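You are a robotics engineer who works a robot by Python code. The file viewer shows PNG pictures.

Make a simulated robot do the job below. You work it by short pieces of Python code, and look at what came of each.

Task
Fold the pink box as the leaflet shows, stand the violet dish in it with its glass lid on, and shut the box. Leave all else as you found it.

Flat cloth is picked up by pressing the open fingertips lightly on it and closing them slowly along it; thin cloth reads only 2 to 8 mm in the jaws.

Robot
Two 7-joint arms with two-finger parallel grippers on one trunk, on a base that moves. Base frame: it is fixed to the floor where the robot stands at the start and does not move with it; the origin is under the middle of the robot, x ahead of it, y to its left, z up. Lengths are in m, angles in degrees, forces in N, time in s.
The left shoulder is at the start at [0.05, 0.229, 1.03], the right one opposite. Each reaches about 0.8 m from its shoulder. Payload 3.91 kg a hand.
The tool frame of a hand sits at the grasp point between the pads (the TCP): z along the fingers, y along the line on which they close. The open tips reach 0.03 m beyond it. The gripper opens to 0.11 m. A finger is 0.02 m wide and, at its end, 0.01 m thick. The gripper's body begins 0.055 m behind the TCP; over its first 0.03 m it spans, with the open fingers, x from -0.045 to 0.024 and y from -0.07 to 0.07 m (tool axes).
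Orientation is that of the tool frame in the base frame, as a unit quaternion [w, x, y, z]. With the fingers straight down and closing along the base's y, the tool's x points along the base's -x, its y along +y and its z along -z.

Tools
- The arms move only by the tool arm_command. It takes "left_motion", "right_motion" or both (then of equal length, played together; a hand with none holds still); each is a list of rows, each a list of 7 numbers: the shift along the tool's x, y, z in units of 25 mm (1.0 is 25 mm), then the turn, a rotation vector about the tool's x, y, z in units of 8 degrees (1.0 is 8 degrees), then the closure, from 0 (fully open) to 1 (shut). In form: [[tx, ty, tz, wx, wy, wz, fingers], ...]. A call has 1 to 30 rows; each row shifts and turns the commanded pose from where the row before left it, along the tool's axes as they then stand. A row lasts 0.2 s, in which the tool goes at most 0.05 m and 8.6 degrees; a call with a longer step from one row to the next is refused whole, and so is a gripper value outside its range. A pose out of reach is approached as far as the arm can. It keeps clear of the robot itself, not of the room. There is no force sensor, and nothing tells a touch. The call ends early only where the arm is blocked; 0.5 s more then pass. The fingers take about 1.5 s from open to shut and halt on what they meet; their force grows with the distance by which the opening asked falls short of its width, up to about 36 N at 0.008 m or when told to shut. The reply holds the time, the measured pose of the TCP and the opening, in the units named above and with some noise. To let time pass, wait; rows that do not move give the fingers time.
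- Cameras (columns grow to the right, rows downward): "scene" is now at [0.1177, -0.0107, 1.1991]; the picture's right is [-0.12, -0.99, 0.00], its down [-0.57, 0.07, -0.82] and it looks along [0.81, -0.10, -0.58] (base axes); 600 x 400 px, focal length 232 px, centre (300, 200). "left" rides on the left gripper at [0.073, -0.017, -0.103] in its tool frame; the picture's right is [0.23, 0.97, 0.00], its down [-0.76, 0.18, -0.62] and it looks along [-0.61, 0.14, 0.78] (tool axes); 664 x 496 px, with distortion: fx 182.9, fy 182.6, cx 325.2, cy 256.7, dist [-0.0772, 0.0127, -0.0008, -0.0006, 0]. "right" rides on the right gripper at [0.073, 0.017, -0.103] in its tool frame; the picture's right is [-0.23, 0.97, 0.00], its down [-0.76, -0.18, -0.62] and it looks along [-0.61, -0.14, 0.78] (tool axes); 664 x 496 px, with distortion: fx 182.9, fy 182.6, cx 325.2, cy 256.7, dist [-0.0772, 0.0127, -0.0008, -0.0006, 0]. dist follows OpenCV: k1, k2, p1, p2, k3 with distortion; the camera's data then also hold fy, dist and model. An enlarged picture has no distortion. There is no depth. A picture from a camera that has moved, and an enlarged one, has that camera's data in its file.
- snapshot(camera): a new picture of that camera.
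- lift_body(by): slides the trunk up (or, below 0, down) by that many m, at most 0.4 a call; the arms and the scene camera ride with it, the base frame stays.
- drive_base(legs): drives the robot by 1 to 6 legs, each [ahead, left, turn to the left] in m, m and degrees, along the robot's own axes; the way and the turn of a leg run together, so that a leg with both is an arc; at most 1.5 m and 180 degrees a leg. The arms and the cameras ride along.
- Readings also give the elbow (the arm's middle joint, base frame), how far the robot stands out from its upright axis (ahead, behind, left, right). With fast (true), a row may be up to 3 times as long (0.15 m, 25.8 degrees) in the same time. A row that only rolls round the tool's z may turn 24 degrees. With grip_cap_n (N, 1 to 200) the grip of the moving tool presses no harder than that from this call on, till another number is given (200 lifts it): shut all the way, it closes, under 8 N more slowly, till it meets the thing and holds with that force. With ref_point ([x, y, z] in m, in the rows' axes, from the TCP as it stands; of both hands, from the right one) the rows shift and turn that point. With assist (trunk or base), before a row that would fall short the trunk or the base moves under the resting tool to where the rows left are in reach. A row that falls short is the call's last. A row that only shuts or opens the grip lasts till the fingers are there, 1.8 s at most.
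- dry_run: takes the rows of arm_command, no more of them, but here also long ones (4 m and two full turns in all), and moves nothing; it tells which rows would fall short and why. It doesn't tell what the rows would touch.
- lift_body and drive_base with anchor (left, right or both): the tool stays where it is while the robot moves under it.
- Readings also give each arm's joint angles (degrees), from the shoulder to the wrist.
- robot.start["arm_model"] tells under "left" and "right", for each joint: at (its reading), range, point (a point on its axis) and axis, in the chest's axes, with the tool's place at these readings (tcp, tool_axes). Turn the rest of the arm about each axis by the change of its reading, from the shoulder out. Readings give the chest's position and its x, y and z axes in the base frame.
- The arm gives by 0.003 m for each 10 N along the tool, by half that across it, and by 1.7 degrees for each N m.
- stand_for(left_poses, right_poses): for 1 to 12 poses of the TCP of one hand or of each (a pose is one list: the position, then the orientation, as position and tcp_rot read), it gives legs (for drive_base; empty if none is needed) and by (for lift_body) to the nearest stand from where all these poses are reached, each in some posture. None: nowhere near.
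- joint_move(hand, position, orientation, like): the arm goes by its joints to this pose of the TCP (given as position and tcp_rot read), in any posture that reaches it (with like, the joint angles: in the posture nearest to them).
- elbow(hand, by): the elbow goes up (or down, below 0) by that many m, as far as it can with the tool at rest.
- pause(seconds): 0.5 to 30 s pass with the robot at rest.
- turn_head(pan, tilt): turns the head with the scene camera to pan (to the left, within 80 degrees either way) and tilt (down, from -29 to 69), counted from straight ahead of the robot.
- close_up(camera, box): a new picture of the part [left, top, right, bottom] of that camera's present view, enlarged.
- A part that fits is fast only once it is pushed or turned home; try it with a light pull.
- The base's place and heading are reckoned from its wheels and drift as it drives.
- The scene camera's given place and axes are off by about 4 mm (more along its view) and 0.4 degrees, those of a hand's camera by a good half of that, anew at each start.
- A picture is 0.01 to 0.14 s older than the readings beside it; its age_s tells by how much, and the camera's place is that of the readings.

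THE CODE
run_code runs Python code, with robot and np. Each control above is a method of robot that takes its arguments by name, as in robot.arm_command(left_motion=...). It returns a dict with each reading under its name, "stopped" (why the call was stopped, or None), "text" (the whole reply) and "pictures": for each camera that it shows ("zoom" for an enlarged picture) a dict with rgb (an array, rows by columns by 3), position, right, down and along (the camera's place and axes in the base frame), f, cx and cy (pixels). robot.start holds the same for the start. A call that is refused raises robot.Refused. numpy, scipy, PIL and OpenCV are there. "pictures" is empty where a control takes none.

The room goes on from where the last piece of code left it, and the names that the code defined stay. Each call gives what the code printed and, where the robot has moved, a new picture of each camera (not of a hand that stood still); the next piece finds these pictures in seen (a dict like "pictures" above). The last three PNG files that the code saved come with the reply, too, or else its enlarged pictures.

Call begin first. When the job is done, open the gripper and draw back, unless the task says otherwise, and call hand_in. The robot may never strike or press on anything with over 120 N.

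Request:
begin()

```text
The code runs in /workdir/runs/start0.
clock: 0.0
left_position: [0.5276, 0.2023, 0.9621]
left_tcp_rot: [0.0, -0.001, 1.0, 0.0]
left_finger_gap: 0.1102
left_joint angles: [87.4, 32.7, -62.5, 79.7, 82.6, -115.2, 44.9]
left_elbow: [0.3235, 0.3827, 1.0275]
right_position: [0.361, -0.208, 0.9676]
right_tcp_rot: [0.001, 0.0, 1.0, 0.001]
right_finger_gap: 0.11
right_joint angles: [86.0, 50.9, -58.9, 120.8, -77.1, 115.2, -108.0]
right_elbow: [0.2601, -0.4604, 1.026]
trunk travel left (down, up): [-0.25, 0.253]
robot x, y, heading: [0.0029, 0.0007, 0.1]
stands out: [0.576, 0.295, 0.455, 0.528]
chest position: [-0.0004, 0.0001, 1.0302]
chest axes: [[1.0, 0.0, 0.0], [0.0, 1.0, 0.0], [0.0, 0.0, 1.0]]
head pan, tilt: [-6.9, 35.2]
at 0 s; pictures: scene, right, left
```

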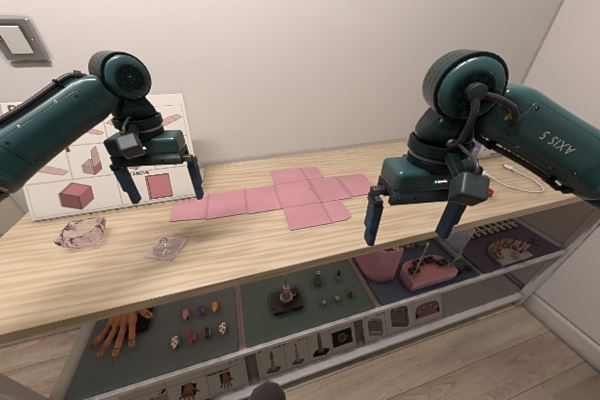

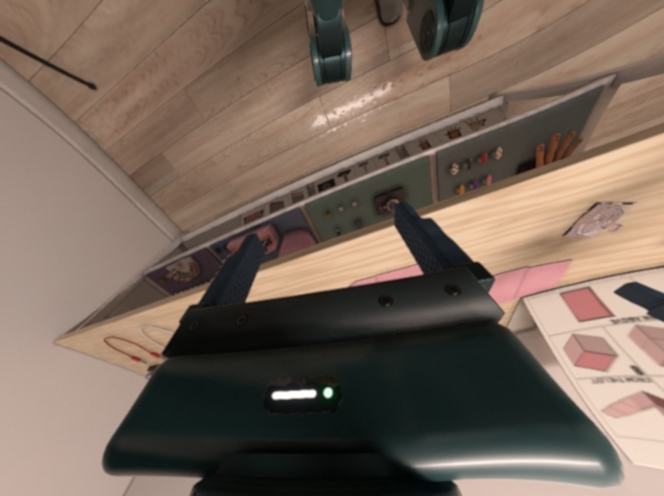

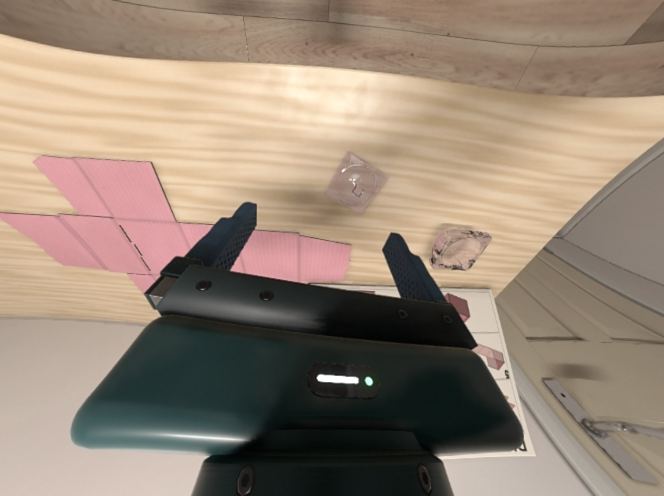

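```python
import time
print(robot.start.keys())
print(robot.start['arm_model'])
print(robot.start['text'] if 'text' in robot.start else '')
r=robot.close_up(camera='scene',box=[0,80,210,230])
r=robot.close_up(camera='scene',box=[160,140,390,260])
r=robot.close_up(camera='scene',box=[40,190,210,280])
```

```text
dict_keys(['stopped', 'text', 'clock', 'left_position', 'left_tcp_rot', 'left_finger_gap', 'left_joint angles', 'left_elbow', 'right_position', 'right_tcp_rot', 'right_finger_gap', 'right_joint angles', 'right_elbow', 'trunk travel left (down, up)', 'robot x, y, heading', 'stands out', 'chest position', 'chest axes', 'head pan, tilt', 'pictures', 'arm_model'])
{'left': {'at': [87.42, 32.68, -62.54, 79.69, 82.65, -115.17, 44.85], 'range': [[-66.0, 170.0], [-23.0, 147.0], [-147.0, 147.0], [2.0, 144.0], [-164.0, 164.0], [-115.0, 115.0], [-172.0, 172.0]], 'point': [[0.05, 0.1646, 0.0], [0.05, 0.229, 0.0], [0.1282, 0.2792, -0.0035], [0.3207, 0.3814, -0.003], [0.397, 0.3334, 0.0355], [0.528, 0.2032, 0.1223], [0.5279, 0.2032, 0.0673]], 'axis': [[0.0, -1.0, 0.0], [0.045, 0.0, 0.999], [-0.8409, -0.5399, 0.0379], [0.2087, -0.3881, -0.8977], [-0.6418, 0.6382, -0.4252], [-0.7052, -0.709, 0.0001], [0.0001, 0.0, 1.0]], 'slides': [False, False, False, False, False, False, False], 'tcp': [0.5279, 0.2033, -0.0677], 'tool_axes': [[-1.0, -0.0002, 0.0001], [-0.0002, 1.0, 0.0], [-0.0001, 0.0, -1.0]]}, 'right': {'at': [86.02, 50.91, -58.94, 120.75, -77.11, 115.16, -107.96], 'range': [[-66.0, 170.0], [-23.0, 147.0], [-147.0, 147.0], [2.0, 144.0], [-164.0, 164.0], [-115.0, 115.0], [-172.0, 172.0]], 'point': [[0.05, -0.1646, 0.0], [0.05, -0.229, 0.0], [0.1085, -0.3012, -0.0041], [0.259, -0.4588, -0.0042], [0.3037, -0.3839, 0.0407], [0.3607, -0.2083, 0.1274], [0.3607, -0.2083, 0.0724]], 'axis':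 [[0.0, -1.0, 0.0], [-0.0693, 0.0, -0.9976], [0.6291, -0.7761, -0.0437], [-0.3401, -0.3254, 0.8823], [0.279, 0.8611, 0.4251], [-0.9513, 0.3083, -0.0001], [0.0001, -0.0002, -1.0]], 'slides': [False, False, False, False, False, False, False], 'tcp': [0.3607, -0.2083, -0.0626], 'tool_axes': [[-1.0, 0.0, -0.0001], [0.0, 1.0, -0.0002], [0.0001, -0.0002, -1.0]]}}
clock: 0.0
left_position: [0.5276, 0.2023, 0.9621]
left_tcp_rot: [0.0, -0.001, 1.0, 0.0]
left_finger_gap: 0.1102
left_joint angles: [87.4, 32.7, -62.5, 79.7, 82.6, -115.2, 44.9]
left_elbow: [0.3235, 0.3827, 1.0275]
right_position: [0.361, -0.208, 0.9676]
right_tcp_rot: [0.001, 0.0, 1.0, 0.001]
right_finger_gap: 0.11
right_joint angles: [86.0, 50.9, -58.9, 120.8, -77.1, 115.2, -108.0]
right_elbow: [0.2601, -0.4604, 1.026]
trunk travel left (down, up): [-0.25, 0.253]
robot x, y, heading: [0.0029, 0.0007, 0.1]
stands out: [0.576, 0.295, 0.455, 0.528]
chest position: [-0.0004, 0.0001, 1.0302]
chest axes: [[1.0, 0.0, 0.0], [0.0, 1.0, 0.0], [0.0, 0.0, 1.0]]
head pan, tilt: [-6.9, 35.2]
at 0 s; pictures: 002_zoom.png, 003_zoom.png, 004_zoom.png
```

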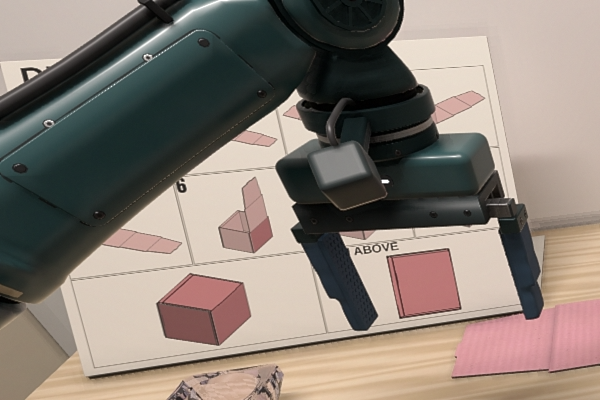

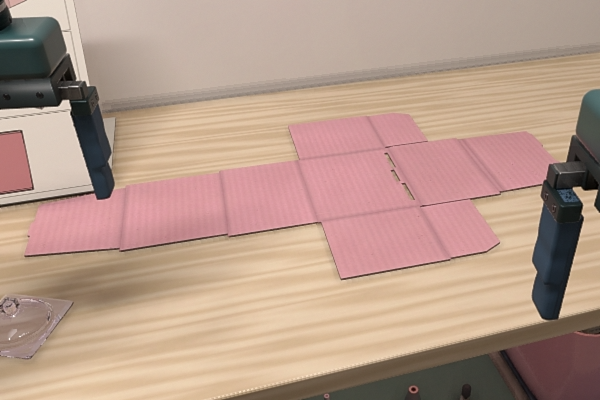

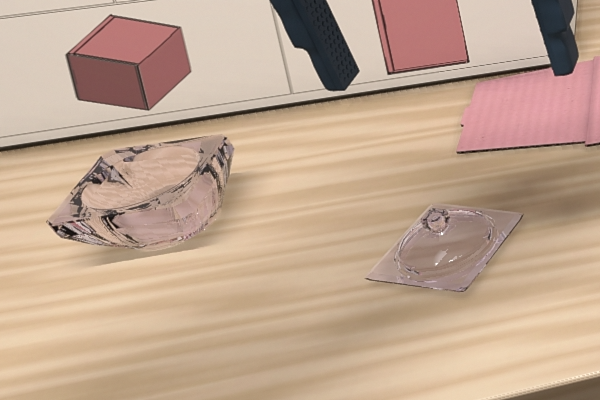

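```python
lib = r'''
import numpy as np, cv2, time
from scipy.spatial.transform import Rotation as Rot
from PIL import Image
np.set_printoptions(precision=4, suppress=True, linewidth=150)
S={}
def upd(r):
    for k,v in r.items():
        if k not in ('pictures','text'): S[k]=v
    if r.get('stopped'): print('STOPPED:', r['stopped'])
    return r
def q2R(q): return Rot.from_quat([q[1],q[2],q[3],q[0]]).as_matrix()
def R2q(R):
    q=Rot.from_matrix(R).as_quat(); return [float(q[3]),float(q[0]),float(q[1]),float(q[2])]
def pose(h): return np.array(S[h+'_position']), q2R(S[h+'_tcp_rot'])
def unit(v):
    v=np.array(v,float); return v/np.linalg.norm(v)
def Rzy(z,y):
    z=unit(z); y=np.array(y,float); y=unit(y-z*(y@z)); return np.column_stack([np.cross(y,z),y,z])
def Rax(ax,deg): return Rot.from_rotvec(unit(ax)*np.radians(deg)).as_matrix()
G={'left':0.0,'right':0.0}
def g_of(gap): return float(np.clip(1-gap/0.11,0,1))
def interp(p0,R0,wps,step=0.02,ang=6):
    out=[]
    for w in wps:
        p1,R1=np.array(w[0],float),w[1]
        rv=Rot.from_matrix(R0.T@R1).as_rotvec()
        n=max(1,int(np.ceil(max(np.linalg.norm(p1-p0)/step,np.degrees(np.linalg.norm(rv))/ang)-1e-6)))
        for i in range(1,n+1):
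            out.append((p0+(p1-p0)*i/n,R0@Rot.from_rotvec(rv*i/n).as_matrix()))
        p0,R0=p1,R1
    return out
def torows(p0,R0,ps,g):
    rows=[]
    for p,R in ps:
        t=R0.T@(p-p0)/0.025; w=np.degrees(Rot.from_matrix(R0.T@R).as_rotvec())/8
        rows.append([float(x) for x in (*t,*w,g)]); p0,R0=p,R
    return rows
def show(h):
    p,R=pose(h); print(h,'p',p,'z',R[:,2],'y',R[:,1],'gap',S[h+'_finger_gap'],'q',S[h+'_joint angles'],'el',S[h+'_elbow'])
def path(h,wps,step=0.02,ang=6,g=None,quiet=False,**kw):
    if g is not None: G[h]=g
    p0,R0=pose(h); ps=interp(p0,R0,wps,step,ang); rows=torows(p0,R0,ps,G[h])
    r=None
    for i in range(0,len(rows),30):
        r=upd(robot.arm_command(**{h+'_motion':rows[i:i+30]},**kw))
        if r.get('stopped'): break
    p,R=pose(h)
    e=p-ps[-1][0]; a=np.degrees(Rot.from_matrix(R.T@ps[-1][1]).magnitude())
    if not quiet or np.linalg.norm(e)>0.003 or a>1.5: print(h,'at',p,'err mm',np.round(e*1000,1),'deg %.1f'%a,'gap',S[h+'_finger_gap'])
    return r
def go(h,p,R=None,**kw):
    if R is None: R=pose(h)[1]
    return path(h,[(p,R)],**kw)
def dry(h,wps,step=0.05,ang=8):
    p0,R0=pose(h); rows=torows(p0,R0,[(np.array(w[0],float),w[1]) for w in wps],G[h])
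    r=robot.dry_run(**{h+'_motion':rows}); print(r['text']); return r
def grip(h,g,**kw):
    G[h]=g; r=upd(robot.arm_command(**{h+'_motion':[[0,0,0,0,0,0,g]]},**kw)); print(h,'gap',S[h+'_finger_gap']); return r
def Kd(c):
    K=np.array([[c['f'],0,c['cx']],[0,c.get('fy',c['f']),c['cy']],[0,0,1.]]); d=np.array(c['dist'],float) if c.get('dist') is not None else np.zeros(5); return K,d
def camR(c): return np.column_stack([c['right'],c['down'],c['along']])
def ray(c,uv):
    K,d=Kd(c); x=cv2.undistortPointsIter(np.array([[uv]],float),K,d,None,None,(3,100,1e-9))[0,0]
    return np.array(c['position']),unit(camR(c)@np.array([x[0],x[1],1]))
def onz(c,uv,z):
    o,d=ray(c,uv); return o+d*(z-o[2])/d[2]
def proj(c,P):
    K,d=Kd(c); P=np.atleast_2d(np.array(P,float)); X=(P-np.array(c['position']))@camR(c)
    return cv2.projectPoints(X,np.zeros(3),np.zeros(3),K,d)[0][:,0]
def tri(obs):
    A=np.zeros((3,3));b=np.zeros(3);rs=[ray(c,uv) for c,uv in obs]
    for o,d in rs:
        M=np.eye(3)-np.outer(d,d);A+=M;b+=M@o
    P=np.linalg.solve(A,b); return P,[round(float(np.linalg.norm(np.cross(P-o,d)))*1000,1) for o,d in rs]
def snap(cam): 
    r=robot.snapshot(camera=cam); return r['pictures'][cam]
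def zoom(cam,box):
    r=robot.close_up(camera=cam,box=[int(round(b)) for b in box]); return r['pictures']['zoom']
def save(img,name): Image.fromarray(np.asarray(img).astype(np.uint8)).save(name)
'''
open('lib.py','w').write(lib); exec(lib)
upd(robot.start)
print({k:(v if k!='rgb' else v.shape) for k,v in robot.start['pictures']['left'].items()})
Rd=Rzy([0,0,-1],[0,1,0])
dry('left',[([0.36,0.42,0.98],Rd)])
```

```text
{'position': array([0.4555, 0.1855, 1.0648]), 'right': array([-0.229 ,  0.9734, -0.0005]), 'down': array([0.7611, 0.1793, 0.6233]), 'along': array([ 0.6068,  0.1424, -0.782 ]), 'f': 182.9, 'cx': 325.2, 'cy': 256.7, 'fy': 182.6, 'dist': array([-0.0772,  0.0127, -0.0008, -0.0006,  0.    ]), 'model': 'radial', 'age_s': 0.024, 'rgb': (496, 664, 3)}
every row is in reach
at 0 s; pictures: scene
```

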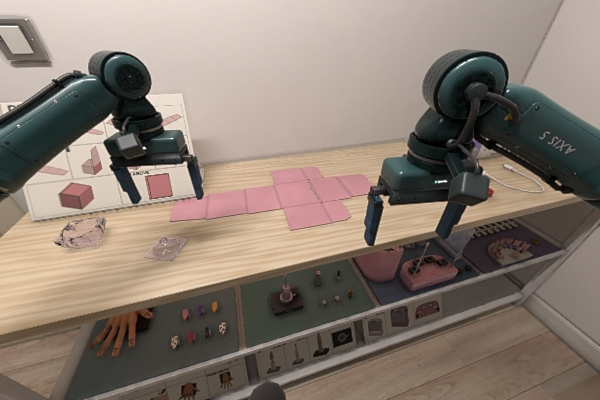

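```python
c0=robot.start['pictures']
go('left',[0.27,0.40,0.98],Rd)
upd(robot.lift_body(by=0.1))
upd(robot.turn_head(pan=20,tilt=35))
c1=snap('scene'); save(c1['rgb'],'a.png')
```

```text
left at [0.2704 0.402  0.9805] err mm [0.4 2.  0.5] deg 0.1 gap 0.1102
at 7 s; pictures: scene, right, left, a.png
```

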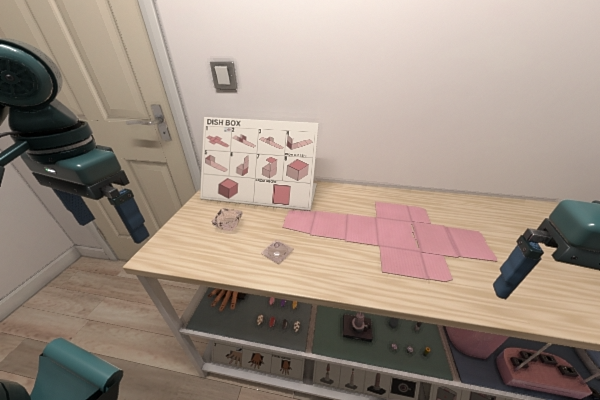

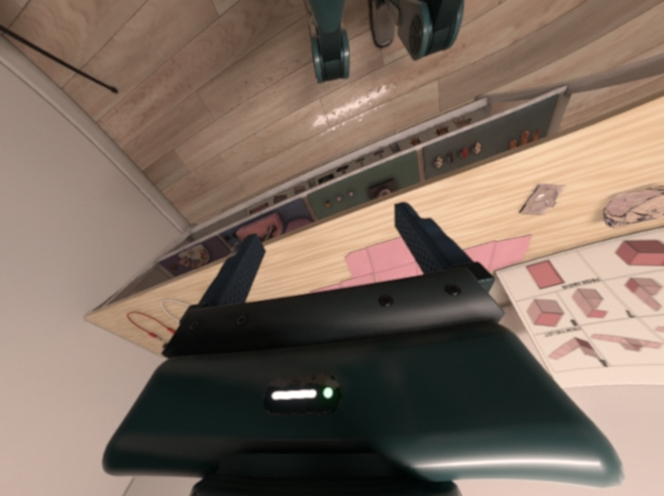

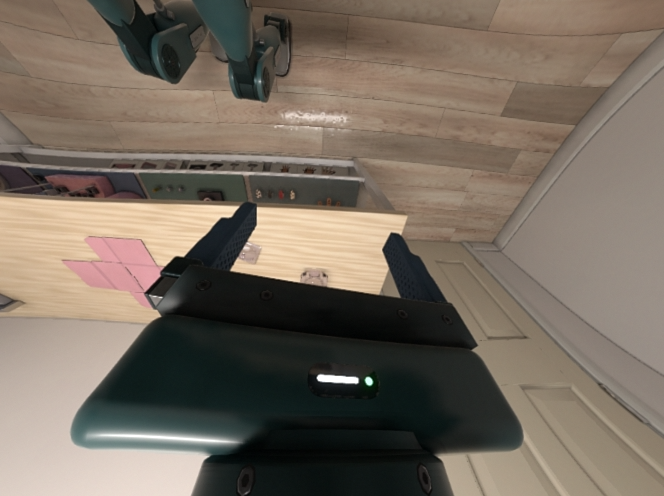

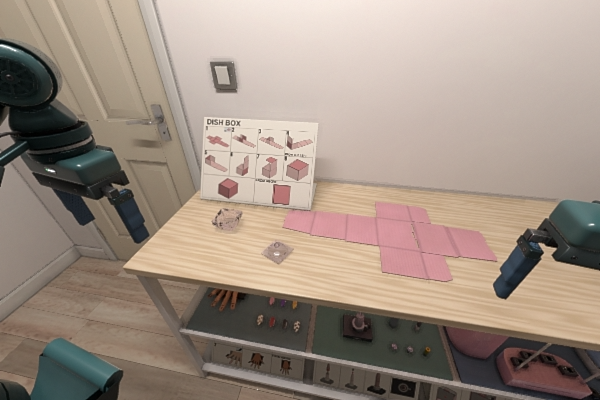

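```python
z=zoom('scene',[190,112,335,209])
z=zoom('scene',[196,116,266,163])
z=zoom('scene',[252,116,322,163])
```

```text
at 7 s; pictures: 012_zoom.png, 013_zoom.png, 014_zoom.png
```

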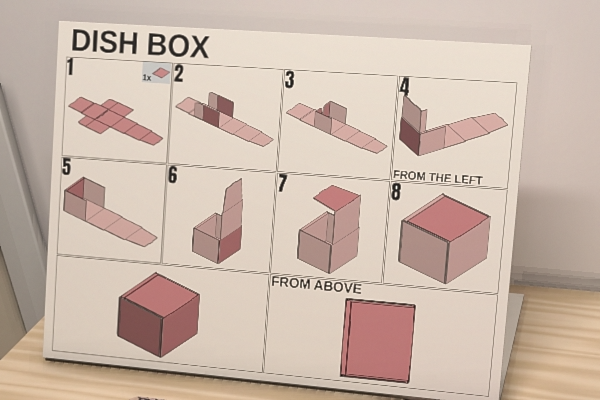

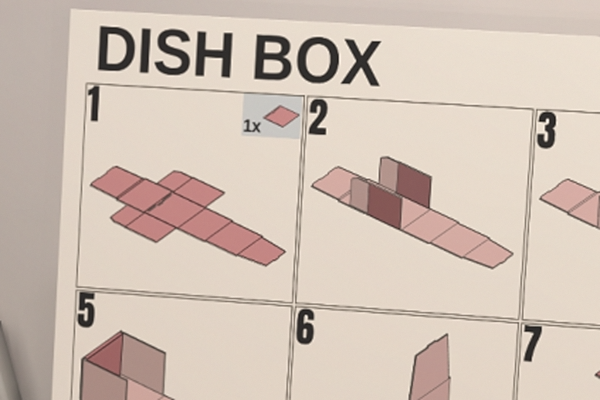

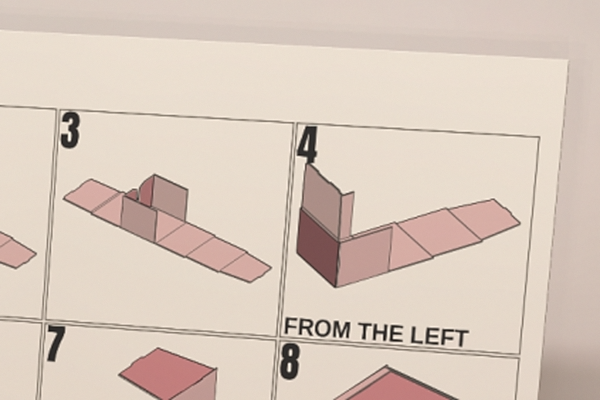

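```python
z=zoom('scene',[196,145,266,192])
z=zoom('scene',[252,148,322,209])
z=zoom('scene',[365,195,505,288])
```

```text
at 7 s; pictures: 015_zoom.png, 016_zoom.png, 017_zoom.png
```

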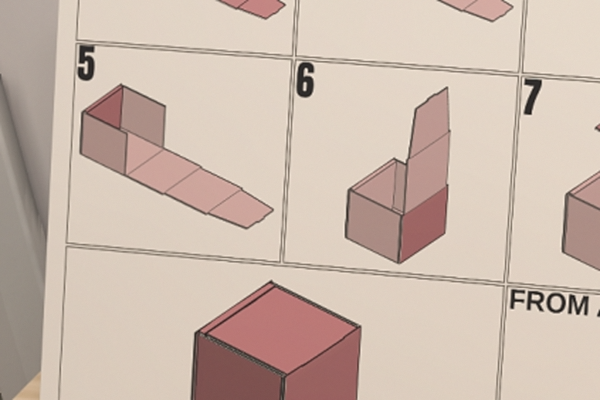

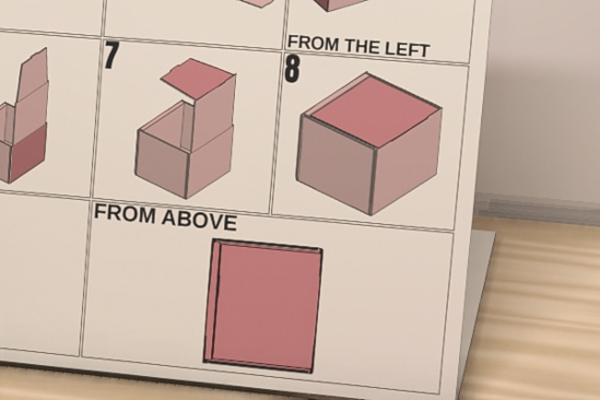

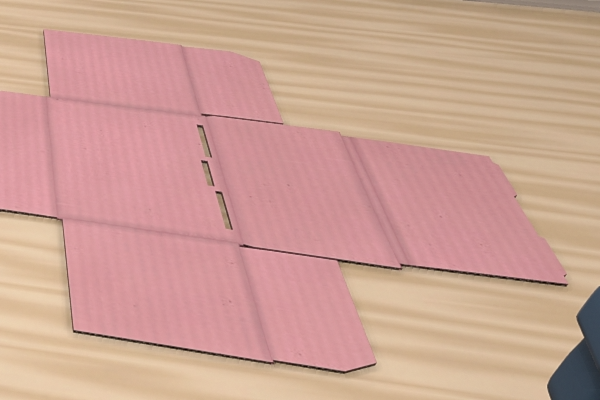

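```python
zA=zoom('scene',[365,195,505,288]); 
zB=zoom('scene',[270,180,400,267])
save(zB['rgb'],'a.png')
print({k:(v if k!='rgb' else v.shape) for k,v in zA.items()})
print(S)
cl=c0['left']
im=cv2.resize(cl['rgb'][130:310,0:400],None,fx=3,fy=3,interpolation=cv2.INTER_CUBIC); save(im,'b.png')
```

```text
{'position': array([0.1131, 0.0303, 1.3018]), 'right': array([ 0.3403, -0.9403,  0.    ]), 'down': array([-0.5402, -0.1955, -0.8185]), 'along': array([ 0.7696,  0.2785, -0.5745]), 'f': 995.8, 'cx': -278.6, 'cy': 22.1, 'age_s': 0.022, 'rgb': (400, 600, 3)}
{'stopped': None, 'clock': 7.0, 'left_position': [0.27, 0.4018, 1.0804], 'left_tcp_rot': [0.0, -0.001, 1.0, 0.0], 'left_finger_gap': 0.1102, 'left_joint angles': [100.2, 95.3, -69.4, 126.0, 108.5, -115.0, 34.7], 'left_elbow': [0.0396, 0.5397, 1.1372], 'right_position': [0.3608, -0.2093, 1.0672], 'right_tcp_rot': [0.001, 0.0, 1.0, 0.001], 'right_finger_gap': 0.11, 'right_joint angles': [85.2, 50.9, -58.6, 121.0, -77.6, 115.2, -108.0], 'right_elbow': [0.257, -0.4597, 1.1261], 'trunk travel left (down, up)': [-0.354, 0.149], 'robot x, y, heading': [0.0029, 0.0007, 0.1], 'stands out': [0.406, 0.295, 0.601, 0.528], 'chest position': [0.002, -0.0005, 1.131], 'chest axes': [[1.0, 0.0, 0.0], [0.0, 1.0, 0.0], [0.0, 0.0, 1.0]], 'head pan, tilt': [19.9, 35.1], 'arm_model': {'left': {'at': [87.42, 32.68, -62.54, 79.69, 82.65, -115.17, 44.85], 'range': [[-66.0, 170.0], [-23.0, 147.0], [-147.0, 147.0], [2.0, 144.0], [-164.0, 164.0], [-115.0, 115.0], [-172.0, 172.0]], 'point': [[0.05, 0.1646, 0.0], [0.05, 0.229, 0.0], [0.1282, 0.2792, -0.0035], [0.3207, 0.3814, -0.003], [0.397, 0.3334, 0.0355], [0.528, 0.2032, 0.1223], [0.5279, 0.2032, 0.0673]], 'axis': [[0.0, -1.0, 0.0], [0.045, 0.0, 0.999], [-0.8409, -0.5399, 0.0379], [0.2087, -0.3881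, -0.8977], [-0.6418, 0.6382, -0.4252], [-0.7052, -0.709, 0.0001], [0.0001, 0.0, 1.0]], 'slides': [False, False, False, False, False, False, False], 'tcp': [0.5279, 0.2033, -0.0677], 'tool_axes': [[-1.0, -0.0002, 0.0001], [-0.0002, 1.0, 0.0], [-0.0001, 0.0, -1.0]]}, 'right': {'at': [86.02, 50.91, -58.94, 120.75, -77.11, 115.16, -107.96], 'range': [[-66.0, 170.0], [-23.0, 147.0], [-147.0, 147.0], [2.0, 144.0], [-164.0, 164.0], [-115.0, 115.0], [-172.0, 172.0]], 'point': [[0.05, -0.1646, 0.0], [0.05, -0.229, 0.0], [0.1085, -0.3012, -0.0041], [0.259, -0.4588, -0.0042], [0.3037, -0.3839, 0.0407], [0.3607, -0.2083, 0.1274], [0.3607, -0.2083, 0.0724]], 'axis': [[0.0, -1.0, 0.0], [-0.0693, 0.0, -0.9976], [0.6291, -0.7761, -0.0437], [-0.3401, -0.3254, 0.8823], [0.279, 0.8611, 0.4251], [-0.9513, 0.3083, -0.0001], [0.0001, -0.0002, -1.0]], 'slides': [False, False, False, False, False, False, False], 'tcp': [0.3607, -0.2083, -0.0626], 'tool_axes': [[-1.0, 0.0, -0.0001], [0.0, 1.0, -0.0002], [0.0001, -0.0002, -1.0]]}}, "left joints allow a turn about the tool's z of": [200.0, -130.0]}
at 7 s; pictures: a.png, b.png
```

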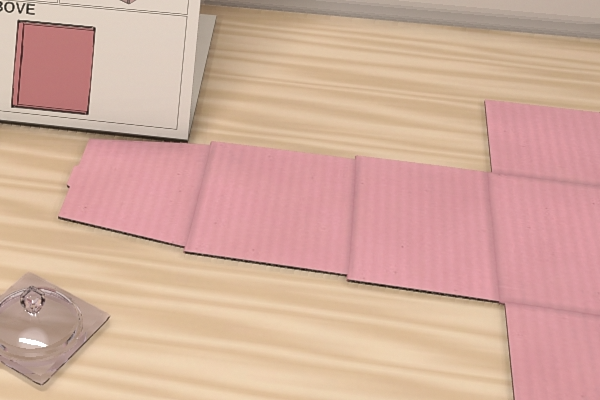

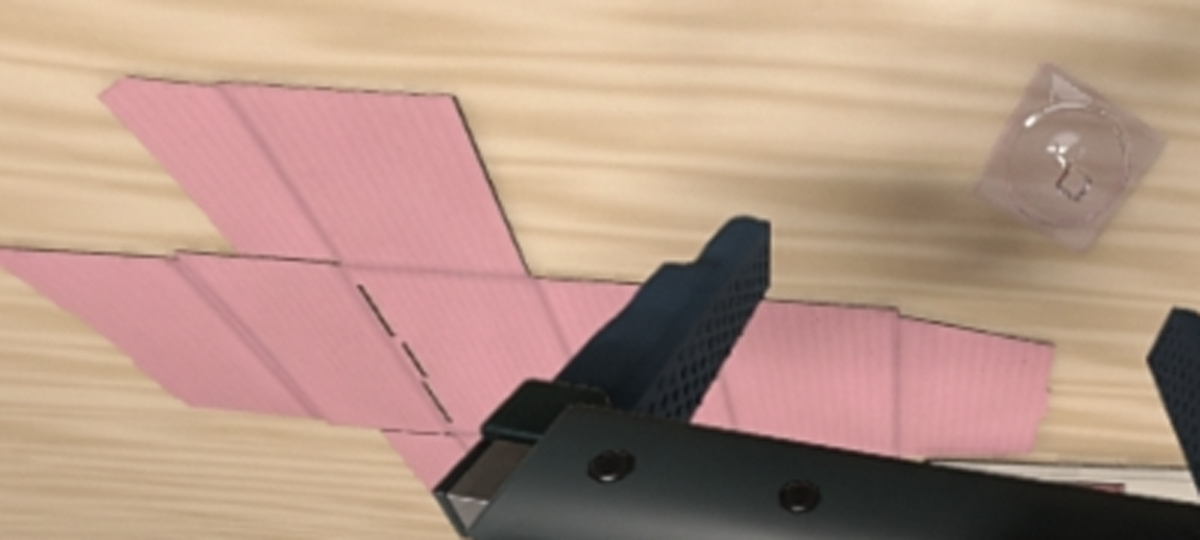

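```python
def L(u,v): return ((u+0.5)/3-0.5,(v+0.5)/3-0.5+130)
for a,b in [((zA,(73,330)),L(455,97)),((zB,(59,216)),L(1053,345)),((zB,(185,251)),L(897,308)),((zA,(346,370)),L(127,77)),((zA,(400,266)),L(175,252)),((zB,(505,302)),L(530,276))]:
    print(tri([a,(cl,b)]))
```

```text
(array([ 0.5519, -0.0391,  0.8002]), [0.6, 0.6])
(array([0.6222, 0.2721, 0.8022]), [1.8, 1.8])
(array([0.6169, 0.1791, 0.8042]), [0.9, 0.9])
(array([ 0.5758, -0.1908,  0.8006]), [0.0, 0.0])
(array([ 0.6736, -0.2342,  0.8018]), [0.2, 0.2])
(array([ 0.6438, -0.0255,  0.8017]), [0.2, 0.2])
at 7 s; pictures: none, as the robot has not moved
```

```python
lib2=r'''
def ortho(c,z,x0,x1,y0,y1,s=2000,grid=0.05,F=None):
    # picture: up = +x, left = +y   (F=(origin,ex,ey) gives another frame)
    H=int((x1-x0)*s); W=int((y1-y0)*s)
    xs=x1-(np.arange(H))/s; ys=y1-(np.arange(W))/s
    X,Y=np.meshgrid(xs,ys,indexing='ij')
    if F is None: P=np.stack([X,Y,np.full_like(X,z)],-1).reshape(-1,3)
    else:
        P=(np.array(F[0])[None]+X.reshape(-1,1)*np.array(F[1])[None]+Y.reshape(-1,1)*np.array(F[2])[None]); P[:,2]=z
    K,d=Kd(c); Xc=(P-np.array(c['position']))@camR(c)
    x=Xc[:,0]/Xc[:,2]; y=Xc[:,1]/Xc[:,2]; r2=x*x+y*y; k=1+d[0]*r2+d[1]*r2*r2
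    u=K[0,0]*(x*k+2*d[2]*x*y+d[3]*(r2+2*x*x))+K[0,2]; v=K[1,1]*(y*k+d[2]*(r2+2*y*y)+2*d[3]*x*y)+K[1,2]
    u[Xc[:,2]<=0]=-10
    im=cv2.remap(c['rgb'],u.reshape(H,W).astype(np.float32),v.reshape(H,W).astype(np.float32),cv2.INTER_CUBIC)
    return im
def gridon(im,x0,x1,y0,y1,s=2000,grid=0.05):
    im=np.ascontiguousarray(im); ov=im.copy()
    for x in np.arange(np.ceil(x0/grid-1e-6)*grid,x1,grid):
        r=int(round((x1-x)*s)); cv2.line(ov,(0,r),(im.shape[1],r),(0,0,255),1); cv2.putText(im,'%.2f'%x,(2,r-2),0,0.4,(0,0,200),1);cv2.putText(ov,'%.2f'%x,(2,r-2),0,0.4,(0,0,200),1)
    for y in np.arange(np.ceil(y0/grid-1e-6)*grid,y1,grid):
        q=int(round((y1-y)*s)); cv2.line(ov,(q,0),(q,im.shape[0]),(0,0,255),1); cv2.putText(im,'%.2f'%y,(q+2,12),0,0.4,(0,0,200),1);cv2.putText(ov,'%.2f'%y,(q+2,12),0,0.4,(0,0,200),1)
    return (0.7*im+0.3*ov).astype(np.uint8)
def merge(ims):
    out=ims[0].copy()
    for im in ims[1:]:
        m=cv2.dilate((out.sum(2)==0).astype(np.uint8),np.ones((7,7)))>0; m&=im.sum(2)>0; out[m]=im[m]
    return out
'''
open('lib2.py','w').write(lib2); exec(lib2)
zC=zoom('scene',[195,190,310,270])
ext=(0.40,0.95,-0.40,0.55)
im=merge([ortho(c,0.802,*ext,s=1500) for c in (zA,zB,zC,c1)])
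save(gridon(im,*ext,s=1500),'a.png')
```

```text
at 7 s; pictures: a.png
```

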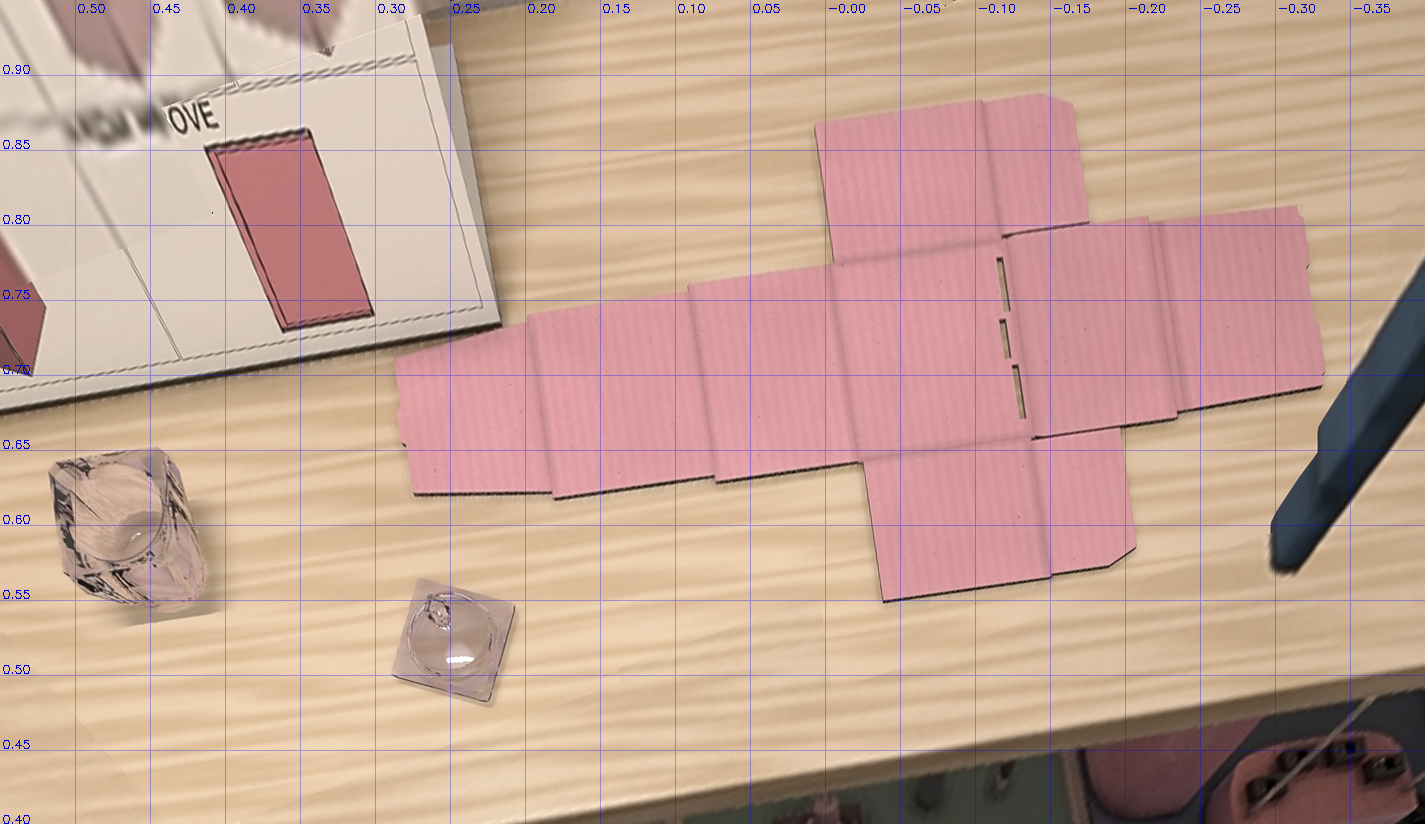

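```python
upd(robot.turn_head(pan=0,tilt=69)); a=snap('scene'); save(a['rgb'],'a.png'); cdown=a
go('right',[0.25,-0.42,1.07],Rd)
upd(robot.turn_head(pan=-25,tilt=35)); c2=snap('scene')
ext=(0.30,1.2,-1.2,0.75)
im=merge([ortho(c,0.80,*ext,s=700) for c in (c2,c1)])
save(gridon(im,*ext,s=700,grid=0.1),'b.png')
```

```text
right at [ 0.2494 -0.4213  1.0711] err mm [-0.6 -1.3  1.1] deg 0.3 gap 0.11
at 13 s; pictures: scene, right, a.png, b.png
```

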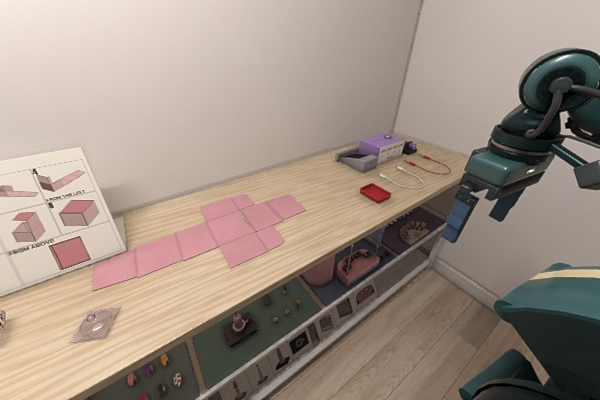

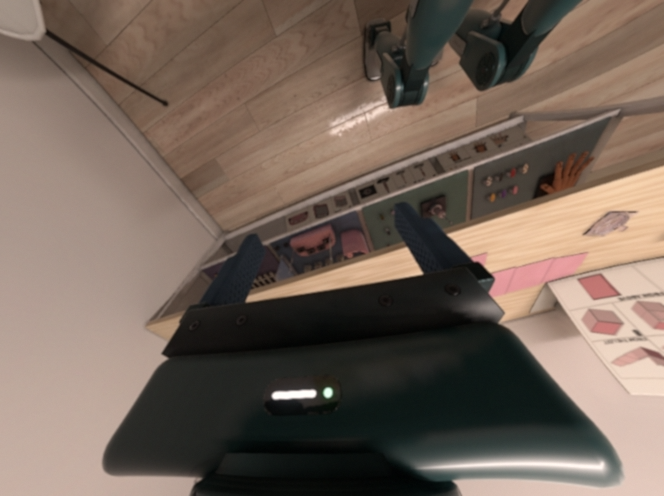

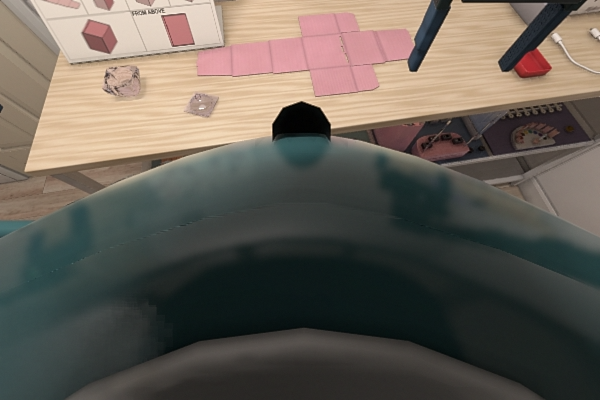

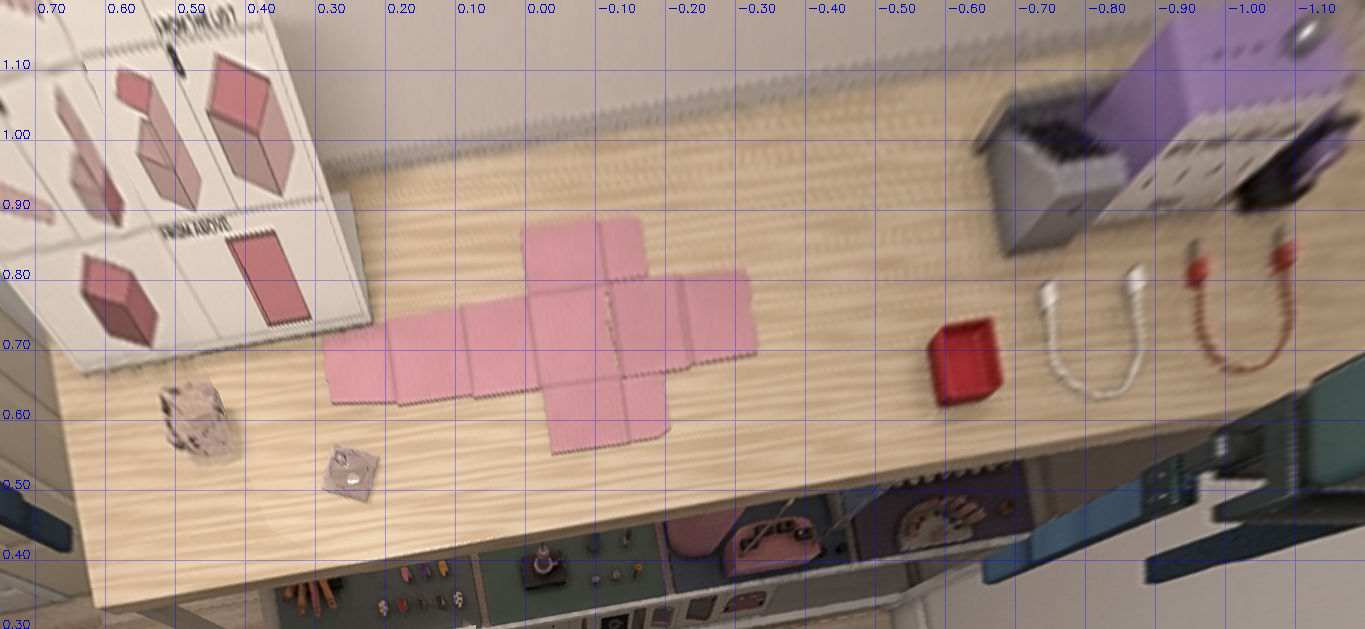

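```python
cr=seen['right']
print(tri([(cr,(410,104)),(c0['right'],(332,83))]))
cL=snap('left')
print(tri([(cr,(410,104)),(cL,(160,80))]))
print(tri([(cr,(497,84)),(cL,(250,99))]))
print(S['stands out'],S['chest position'])
for uv in [(123,268),(300,298),(590,344)]: print(onz(c1,uv,0.8))
```

```text
(array([ 0.2103, -0.1522,  0.48  ]), [14.2, 14.2])
(array([ 0.2024, -0.1351,  0.451 ]), [4.1, 4.1])
(array([0.1997, 0.1388, 0.4421]), [1.8, 1.8])
[0.319, 0.295, 0.601, 0.598] [0.0014, 0.0008, 1.1311]
[0.3303 0.6082 0.8   ]
[0.4087 0.1373 0.8   ]
[ 0.5118 -0.441   0.8   ]
at 13 s; pictures: none, as the robot has not moved
```

```python
lib3=r'''
TH=9.8
RT=Rax([0,0,1],-TH)   # base -> table frame
def pose(h): return RT@np.array(S[h+'_position']), RT@q2R(S[h+'_tcp_rot'])
def cT(c):
    c=dict(c)
    for k in ('position','right','down','along'): c[k]=RT@np.array(c[k])
    return c
def snap(cam): return cT(robot.snapshot(camera=cam)['pictures'][cam])
def zoom(cam,box): return cT(robot.close_up(camera=cam,box=[int(round(b)) for b in box])['pictures']['zoom'])
def zoomat(cam,P,w=100,c=None):
    if c is None: c=snap(cam)
    u,v=proj(c,P)[0]; H,W=c['rgb'].shape[:2]; h=w*H/W
    u=np.clip(u,w/2,W-w/2); v=np.clip(v,h/2,H-h/2)
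    return zoom(cam,[u-w/2,v-h/2,u+w/2,v+h/2])
def base():
    x,y,hd=S['robot x, y, heading']; p=RT@np.array([x,y,0]); return p[0],p[1],hd-TH
def show(h):
    p,R=pose(h); print(h,'p',p,'z',R[:,2],'y',R[:,1],'gap',S[h+'_finger_gap'],'q',S[h+'_joint angles'],'el',RT@np.array(S[h+'_elbow']))
def jmove(h,p,R,**kw):
    r=upd(robot.joint_move(hand=h,position=[float(x) for x in RT.T@np.array(p,float)],orientation=R2q(RT.T@R),**kw)); show(h); return r
'''
open('lib3.py','w').write(lib3); exec(lib3)
upd(robot.drive_base(legs=[[0,0,9.7],[0.0,-0.2,0],[0.13,0,0]]))
print(base(), S['stands out']); show('left'); show('right')
upd(robot.turn_head(pan=0,tilt=45))
```

```text
(np.float64(0.12775318853292372), np.float64(-0.19864343135294266), 0.8999999999999986) [0.319, 0.295, 0.601, 0.598]
left p [0.3965 0.206  1.0805] z [-0.002   0.0002 -1.    ] y [-0.0112  0.9999  0.0002] gap 0.1102 q [100.3, 95.2, -69.3, 125.9, 108.6, -115.3, 34.8] el [0.1628 0.3458 1.138 ]
right p [ 0.3834 -0.6159  1.0705] z [ 0.  0. -1.] y [-0.0112  0.9999  0.    ] gap 0.11 q [80.1, 104.1, -53.2, 127.5, -70.7, 109.6, -152.5] el [ 0.1279 -0.7304  1.1508]
at 18 s; pictures: scene, right, left
```

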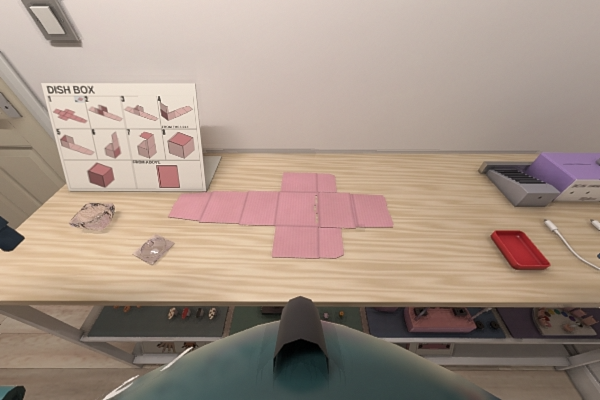

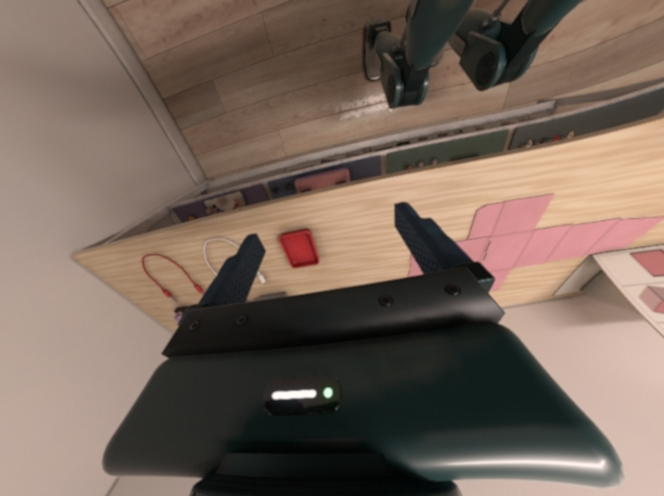

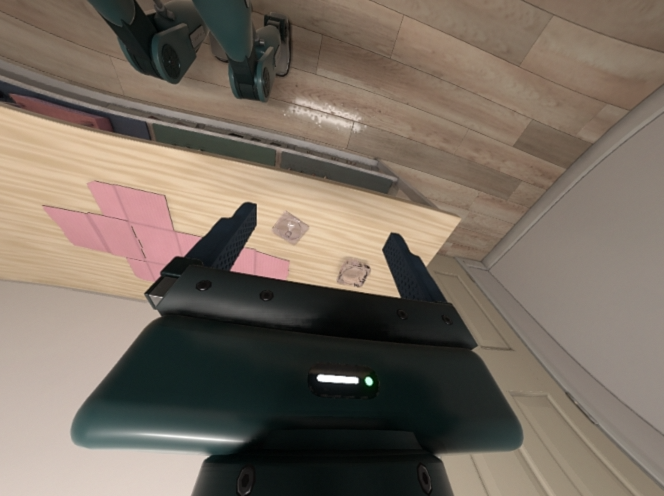

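```python
c3=snap('scene')
zs=[zoom('scene',b) for b in ([262,165,362,232],[262,205,362,272],[320,175,420,242],[160,170,280,250])]
save(zs[0]['rgb'],'b.png')
ext=(0.50,0.89,-0.48,0.20)
im=merge([ortho(c,0.802,*ext,s=2500) for c in zs+[c3]])
save(gridon(im,*ext,s=2500),'a.png')
```

```text
at 18 s; pictures: b.png, a.png
```

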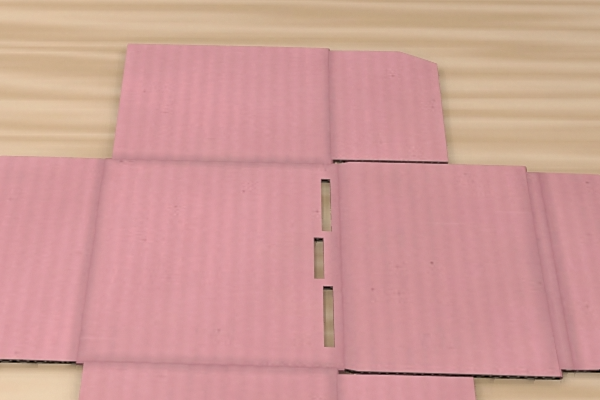

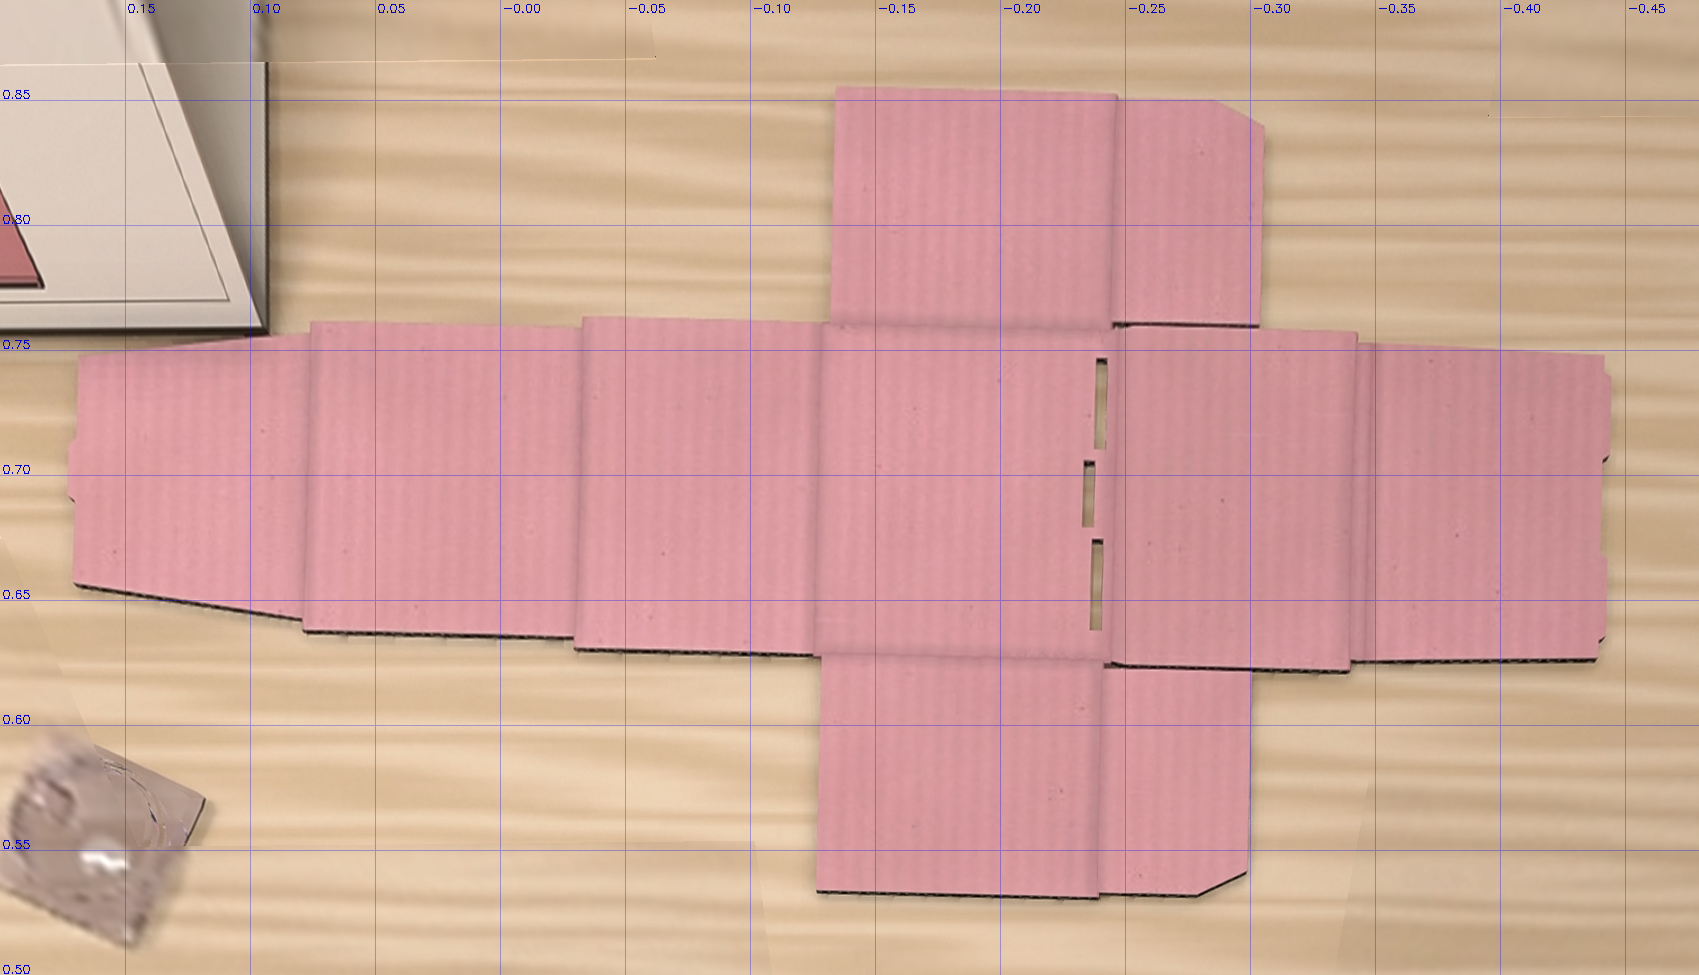

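```python
go('right',[0.52,-0.36,0.98],Rd)
go('left',[0.52,-0.04,0.98],Rd)
grip('right',1.0)
show('left');show('right')
c=snap('scene')
z1=zoomat('scene',pose('right')[0],100,c); z2=zoomat('scene',pose('left')[0],150,c)
z3=zoom('right',[260,160,420,280])
```

```text
right at [ 0.5222 -0.3609  0.9793] err mm [ 2.2 -0.9 -0.7] deg 0.3 gap 0.11
left at [ 0.5194 -0.038   0.9809] err mm [-0.6  2.   0.9] deg 0.2 gap 0.1102
right gap 0.0002
left p [ 0.5195 -0.0383  0.9814] z [-0.0018  0.0022 -1.    ] y [-0.0032  1.      0.0022] gap 0.1102 q [89.1, 44.7, -81.6, 117.2, 93.1, -97.3, 72.2] el [0.4065 0.2375 1.1306]
right p [ 0.5222 -0.3609  0.979 ] z [-0.0022 -0.0018 -1.    ] y [-0.0032  1.     -0.0018] gap 0.0002 q [81.1, 45.5, -72.3, 118.0, -90.1, 103.0, -108.0] el [ 0.4124 -0.6308  1.1026]
at 27 s; pictures: scene, right, left, 040_zoom.png, 041_zoom.png, 042_zoom.png
```

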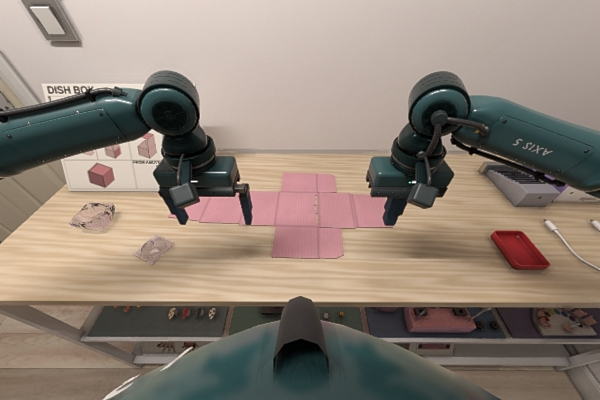

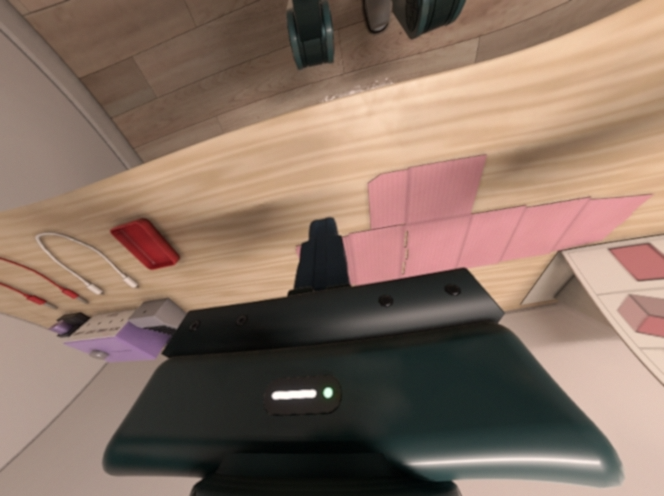

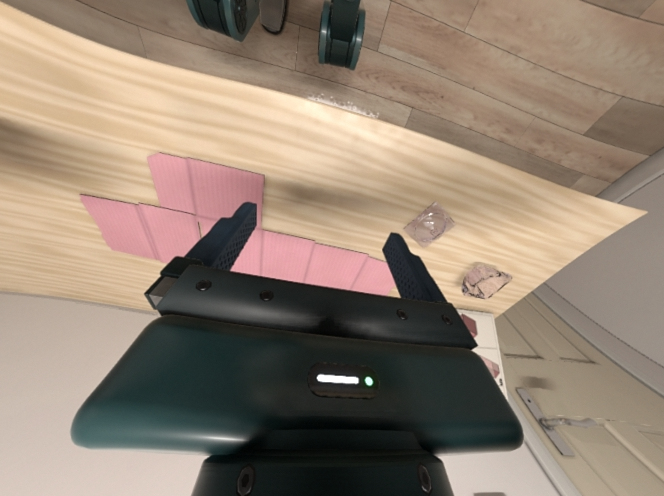

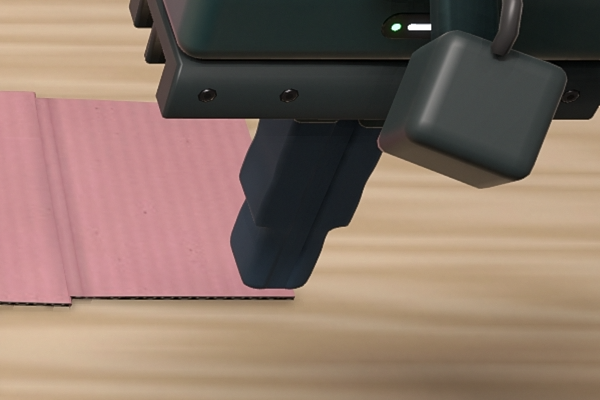

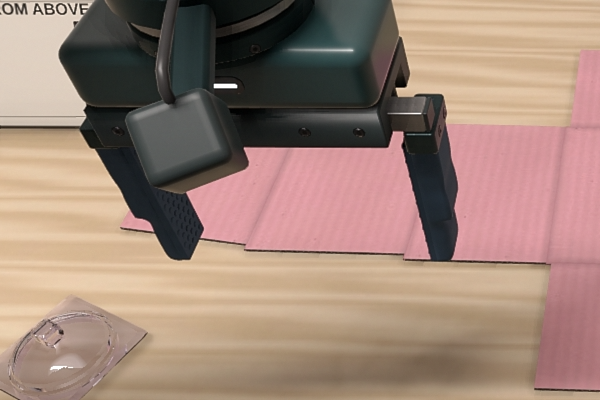

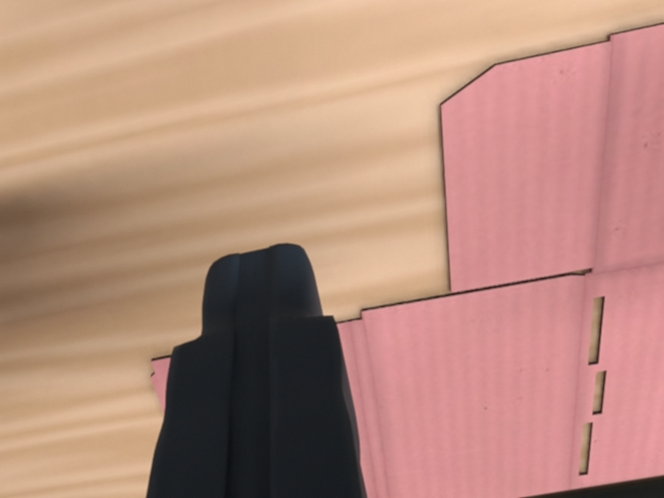

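```python
go('right',[0.52,-0.38,0.84],Rd)
go('right',[0.52,-0.38,0.835],Rd)
for i in range(9):
    upd(robot.arm_command(right_motion=[[0,0,0.04,0,0,0,1]]))
    print(i,pose('right')[0],S['clock'],S['chest position'])
    if i>2 and abs(pose('right')[0][2]-(0.835-0.001*(i+1)))>0.0025: break
upd(robot.arm_command(right_motion=[[0,0,-0.4,0,0,0,1]])); print(pose('right')[0])
```

```text
right at [ 0.5177 -0.3803  0.8395] err mm [-2.3 -0.3 -0.5] deg 0.5 gap 0.0002
right at [ 0.5206 -0.3785  0.8351] err mm [0.6 1.5 0.1] deg 0.4 gap 0.0002
0 [ 0.521  -0.3781  0.8338] 30.1 [0.1618, -0.1736, 1.1339]
1 [ 0.5211 -0.3799  0.8326] 30.6 [0.1618, -0.1736, 1.1339]
2 [ 0.5214 -0.3795  0.8334] 31.1 [0.1618, -0.1736, 1.1339]
3 [ 0.5214 -0.3794  0.8334] 31.4 [0.1618, -0.1736, 1.1339]
4 [ 0.5204 -0.3806  0.8312] 31.8 [0.1618, -0.1736, 1.1339]
5 [ 0.5214 -0.379   0.8302] 32.2 [0.1618, -0.1736, 1.1339]
6 [ 0.5213 -0.3789  0.8301] 32.6 [0.1617, -0.1737, 1.1339]
7 [ 0.5213 -0.3789  0.8301] 33.0 [0.1615, -0.1737, 1.134]
[ 0.5214 -0.3788  0.8379]
at 34 s; pictures: scene, right
```

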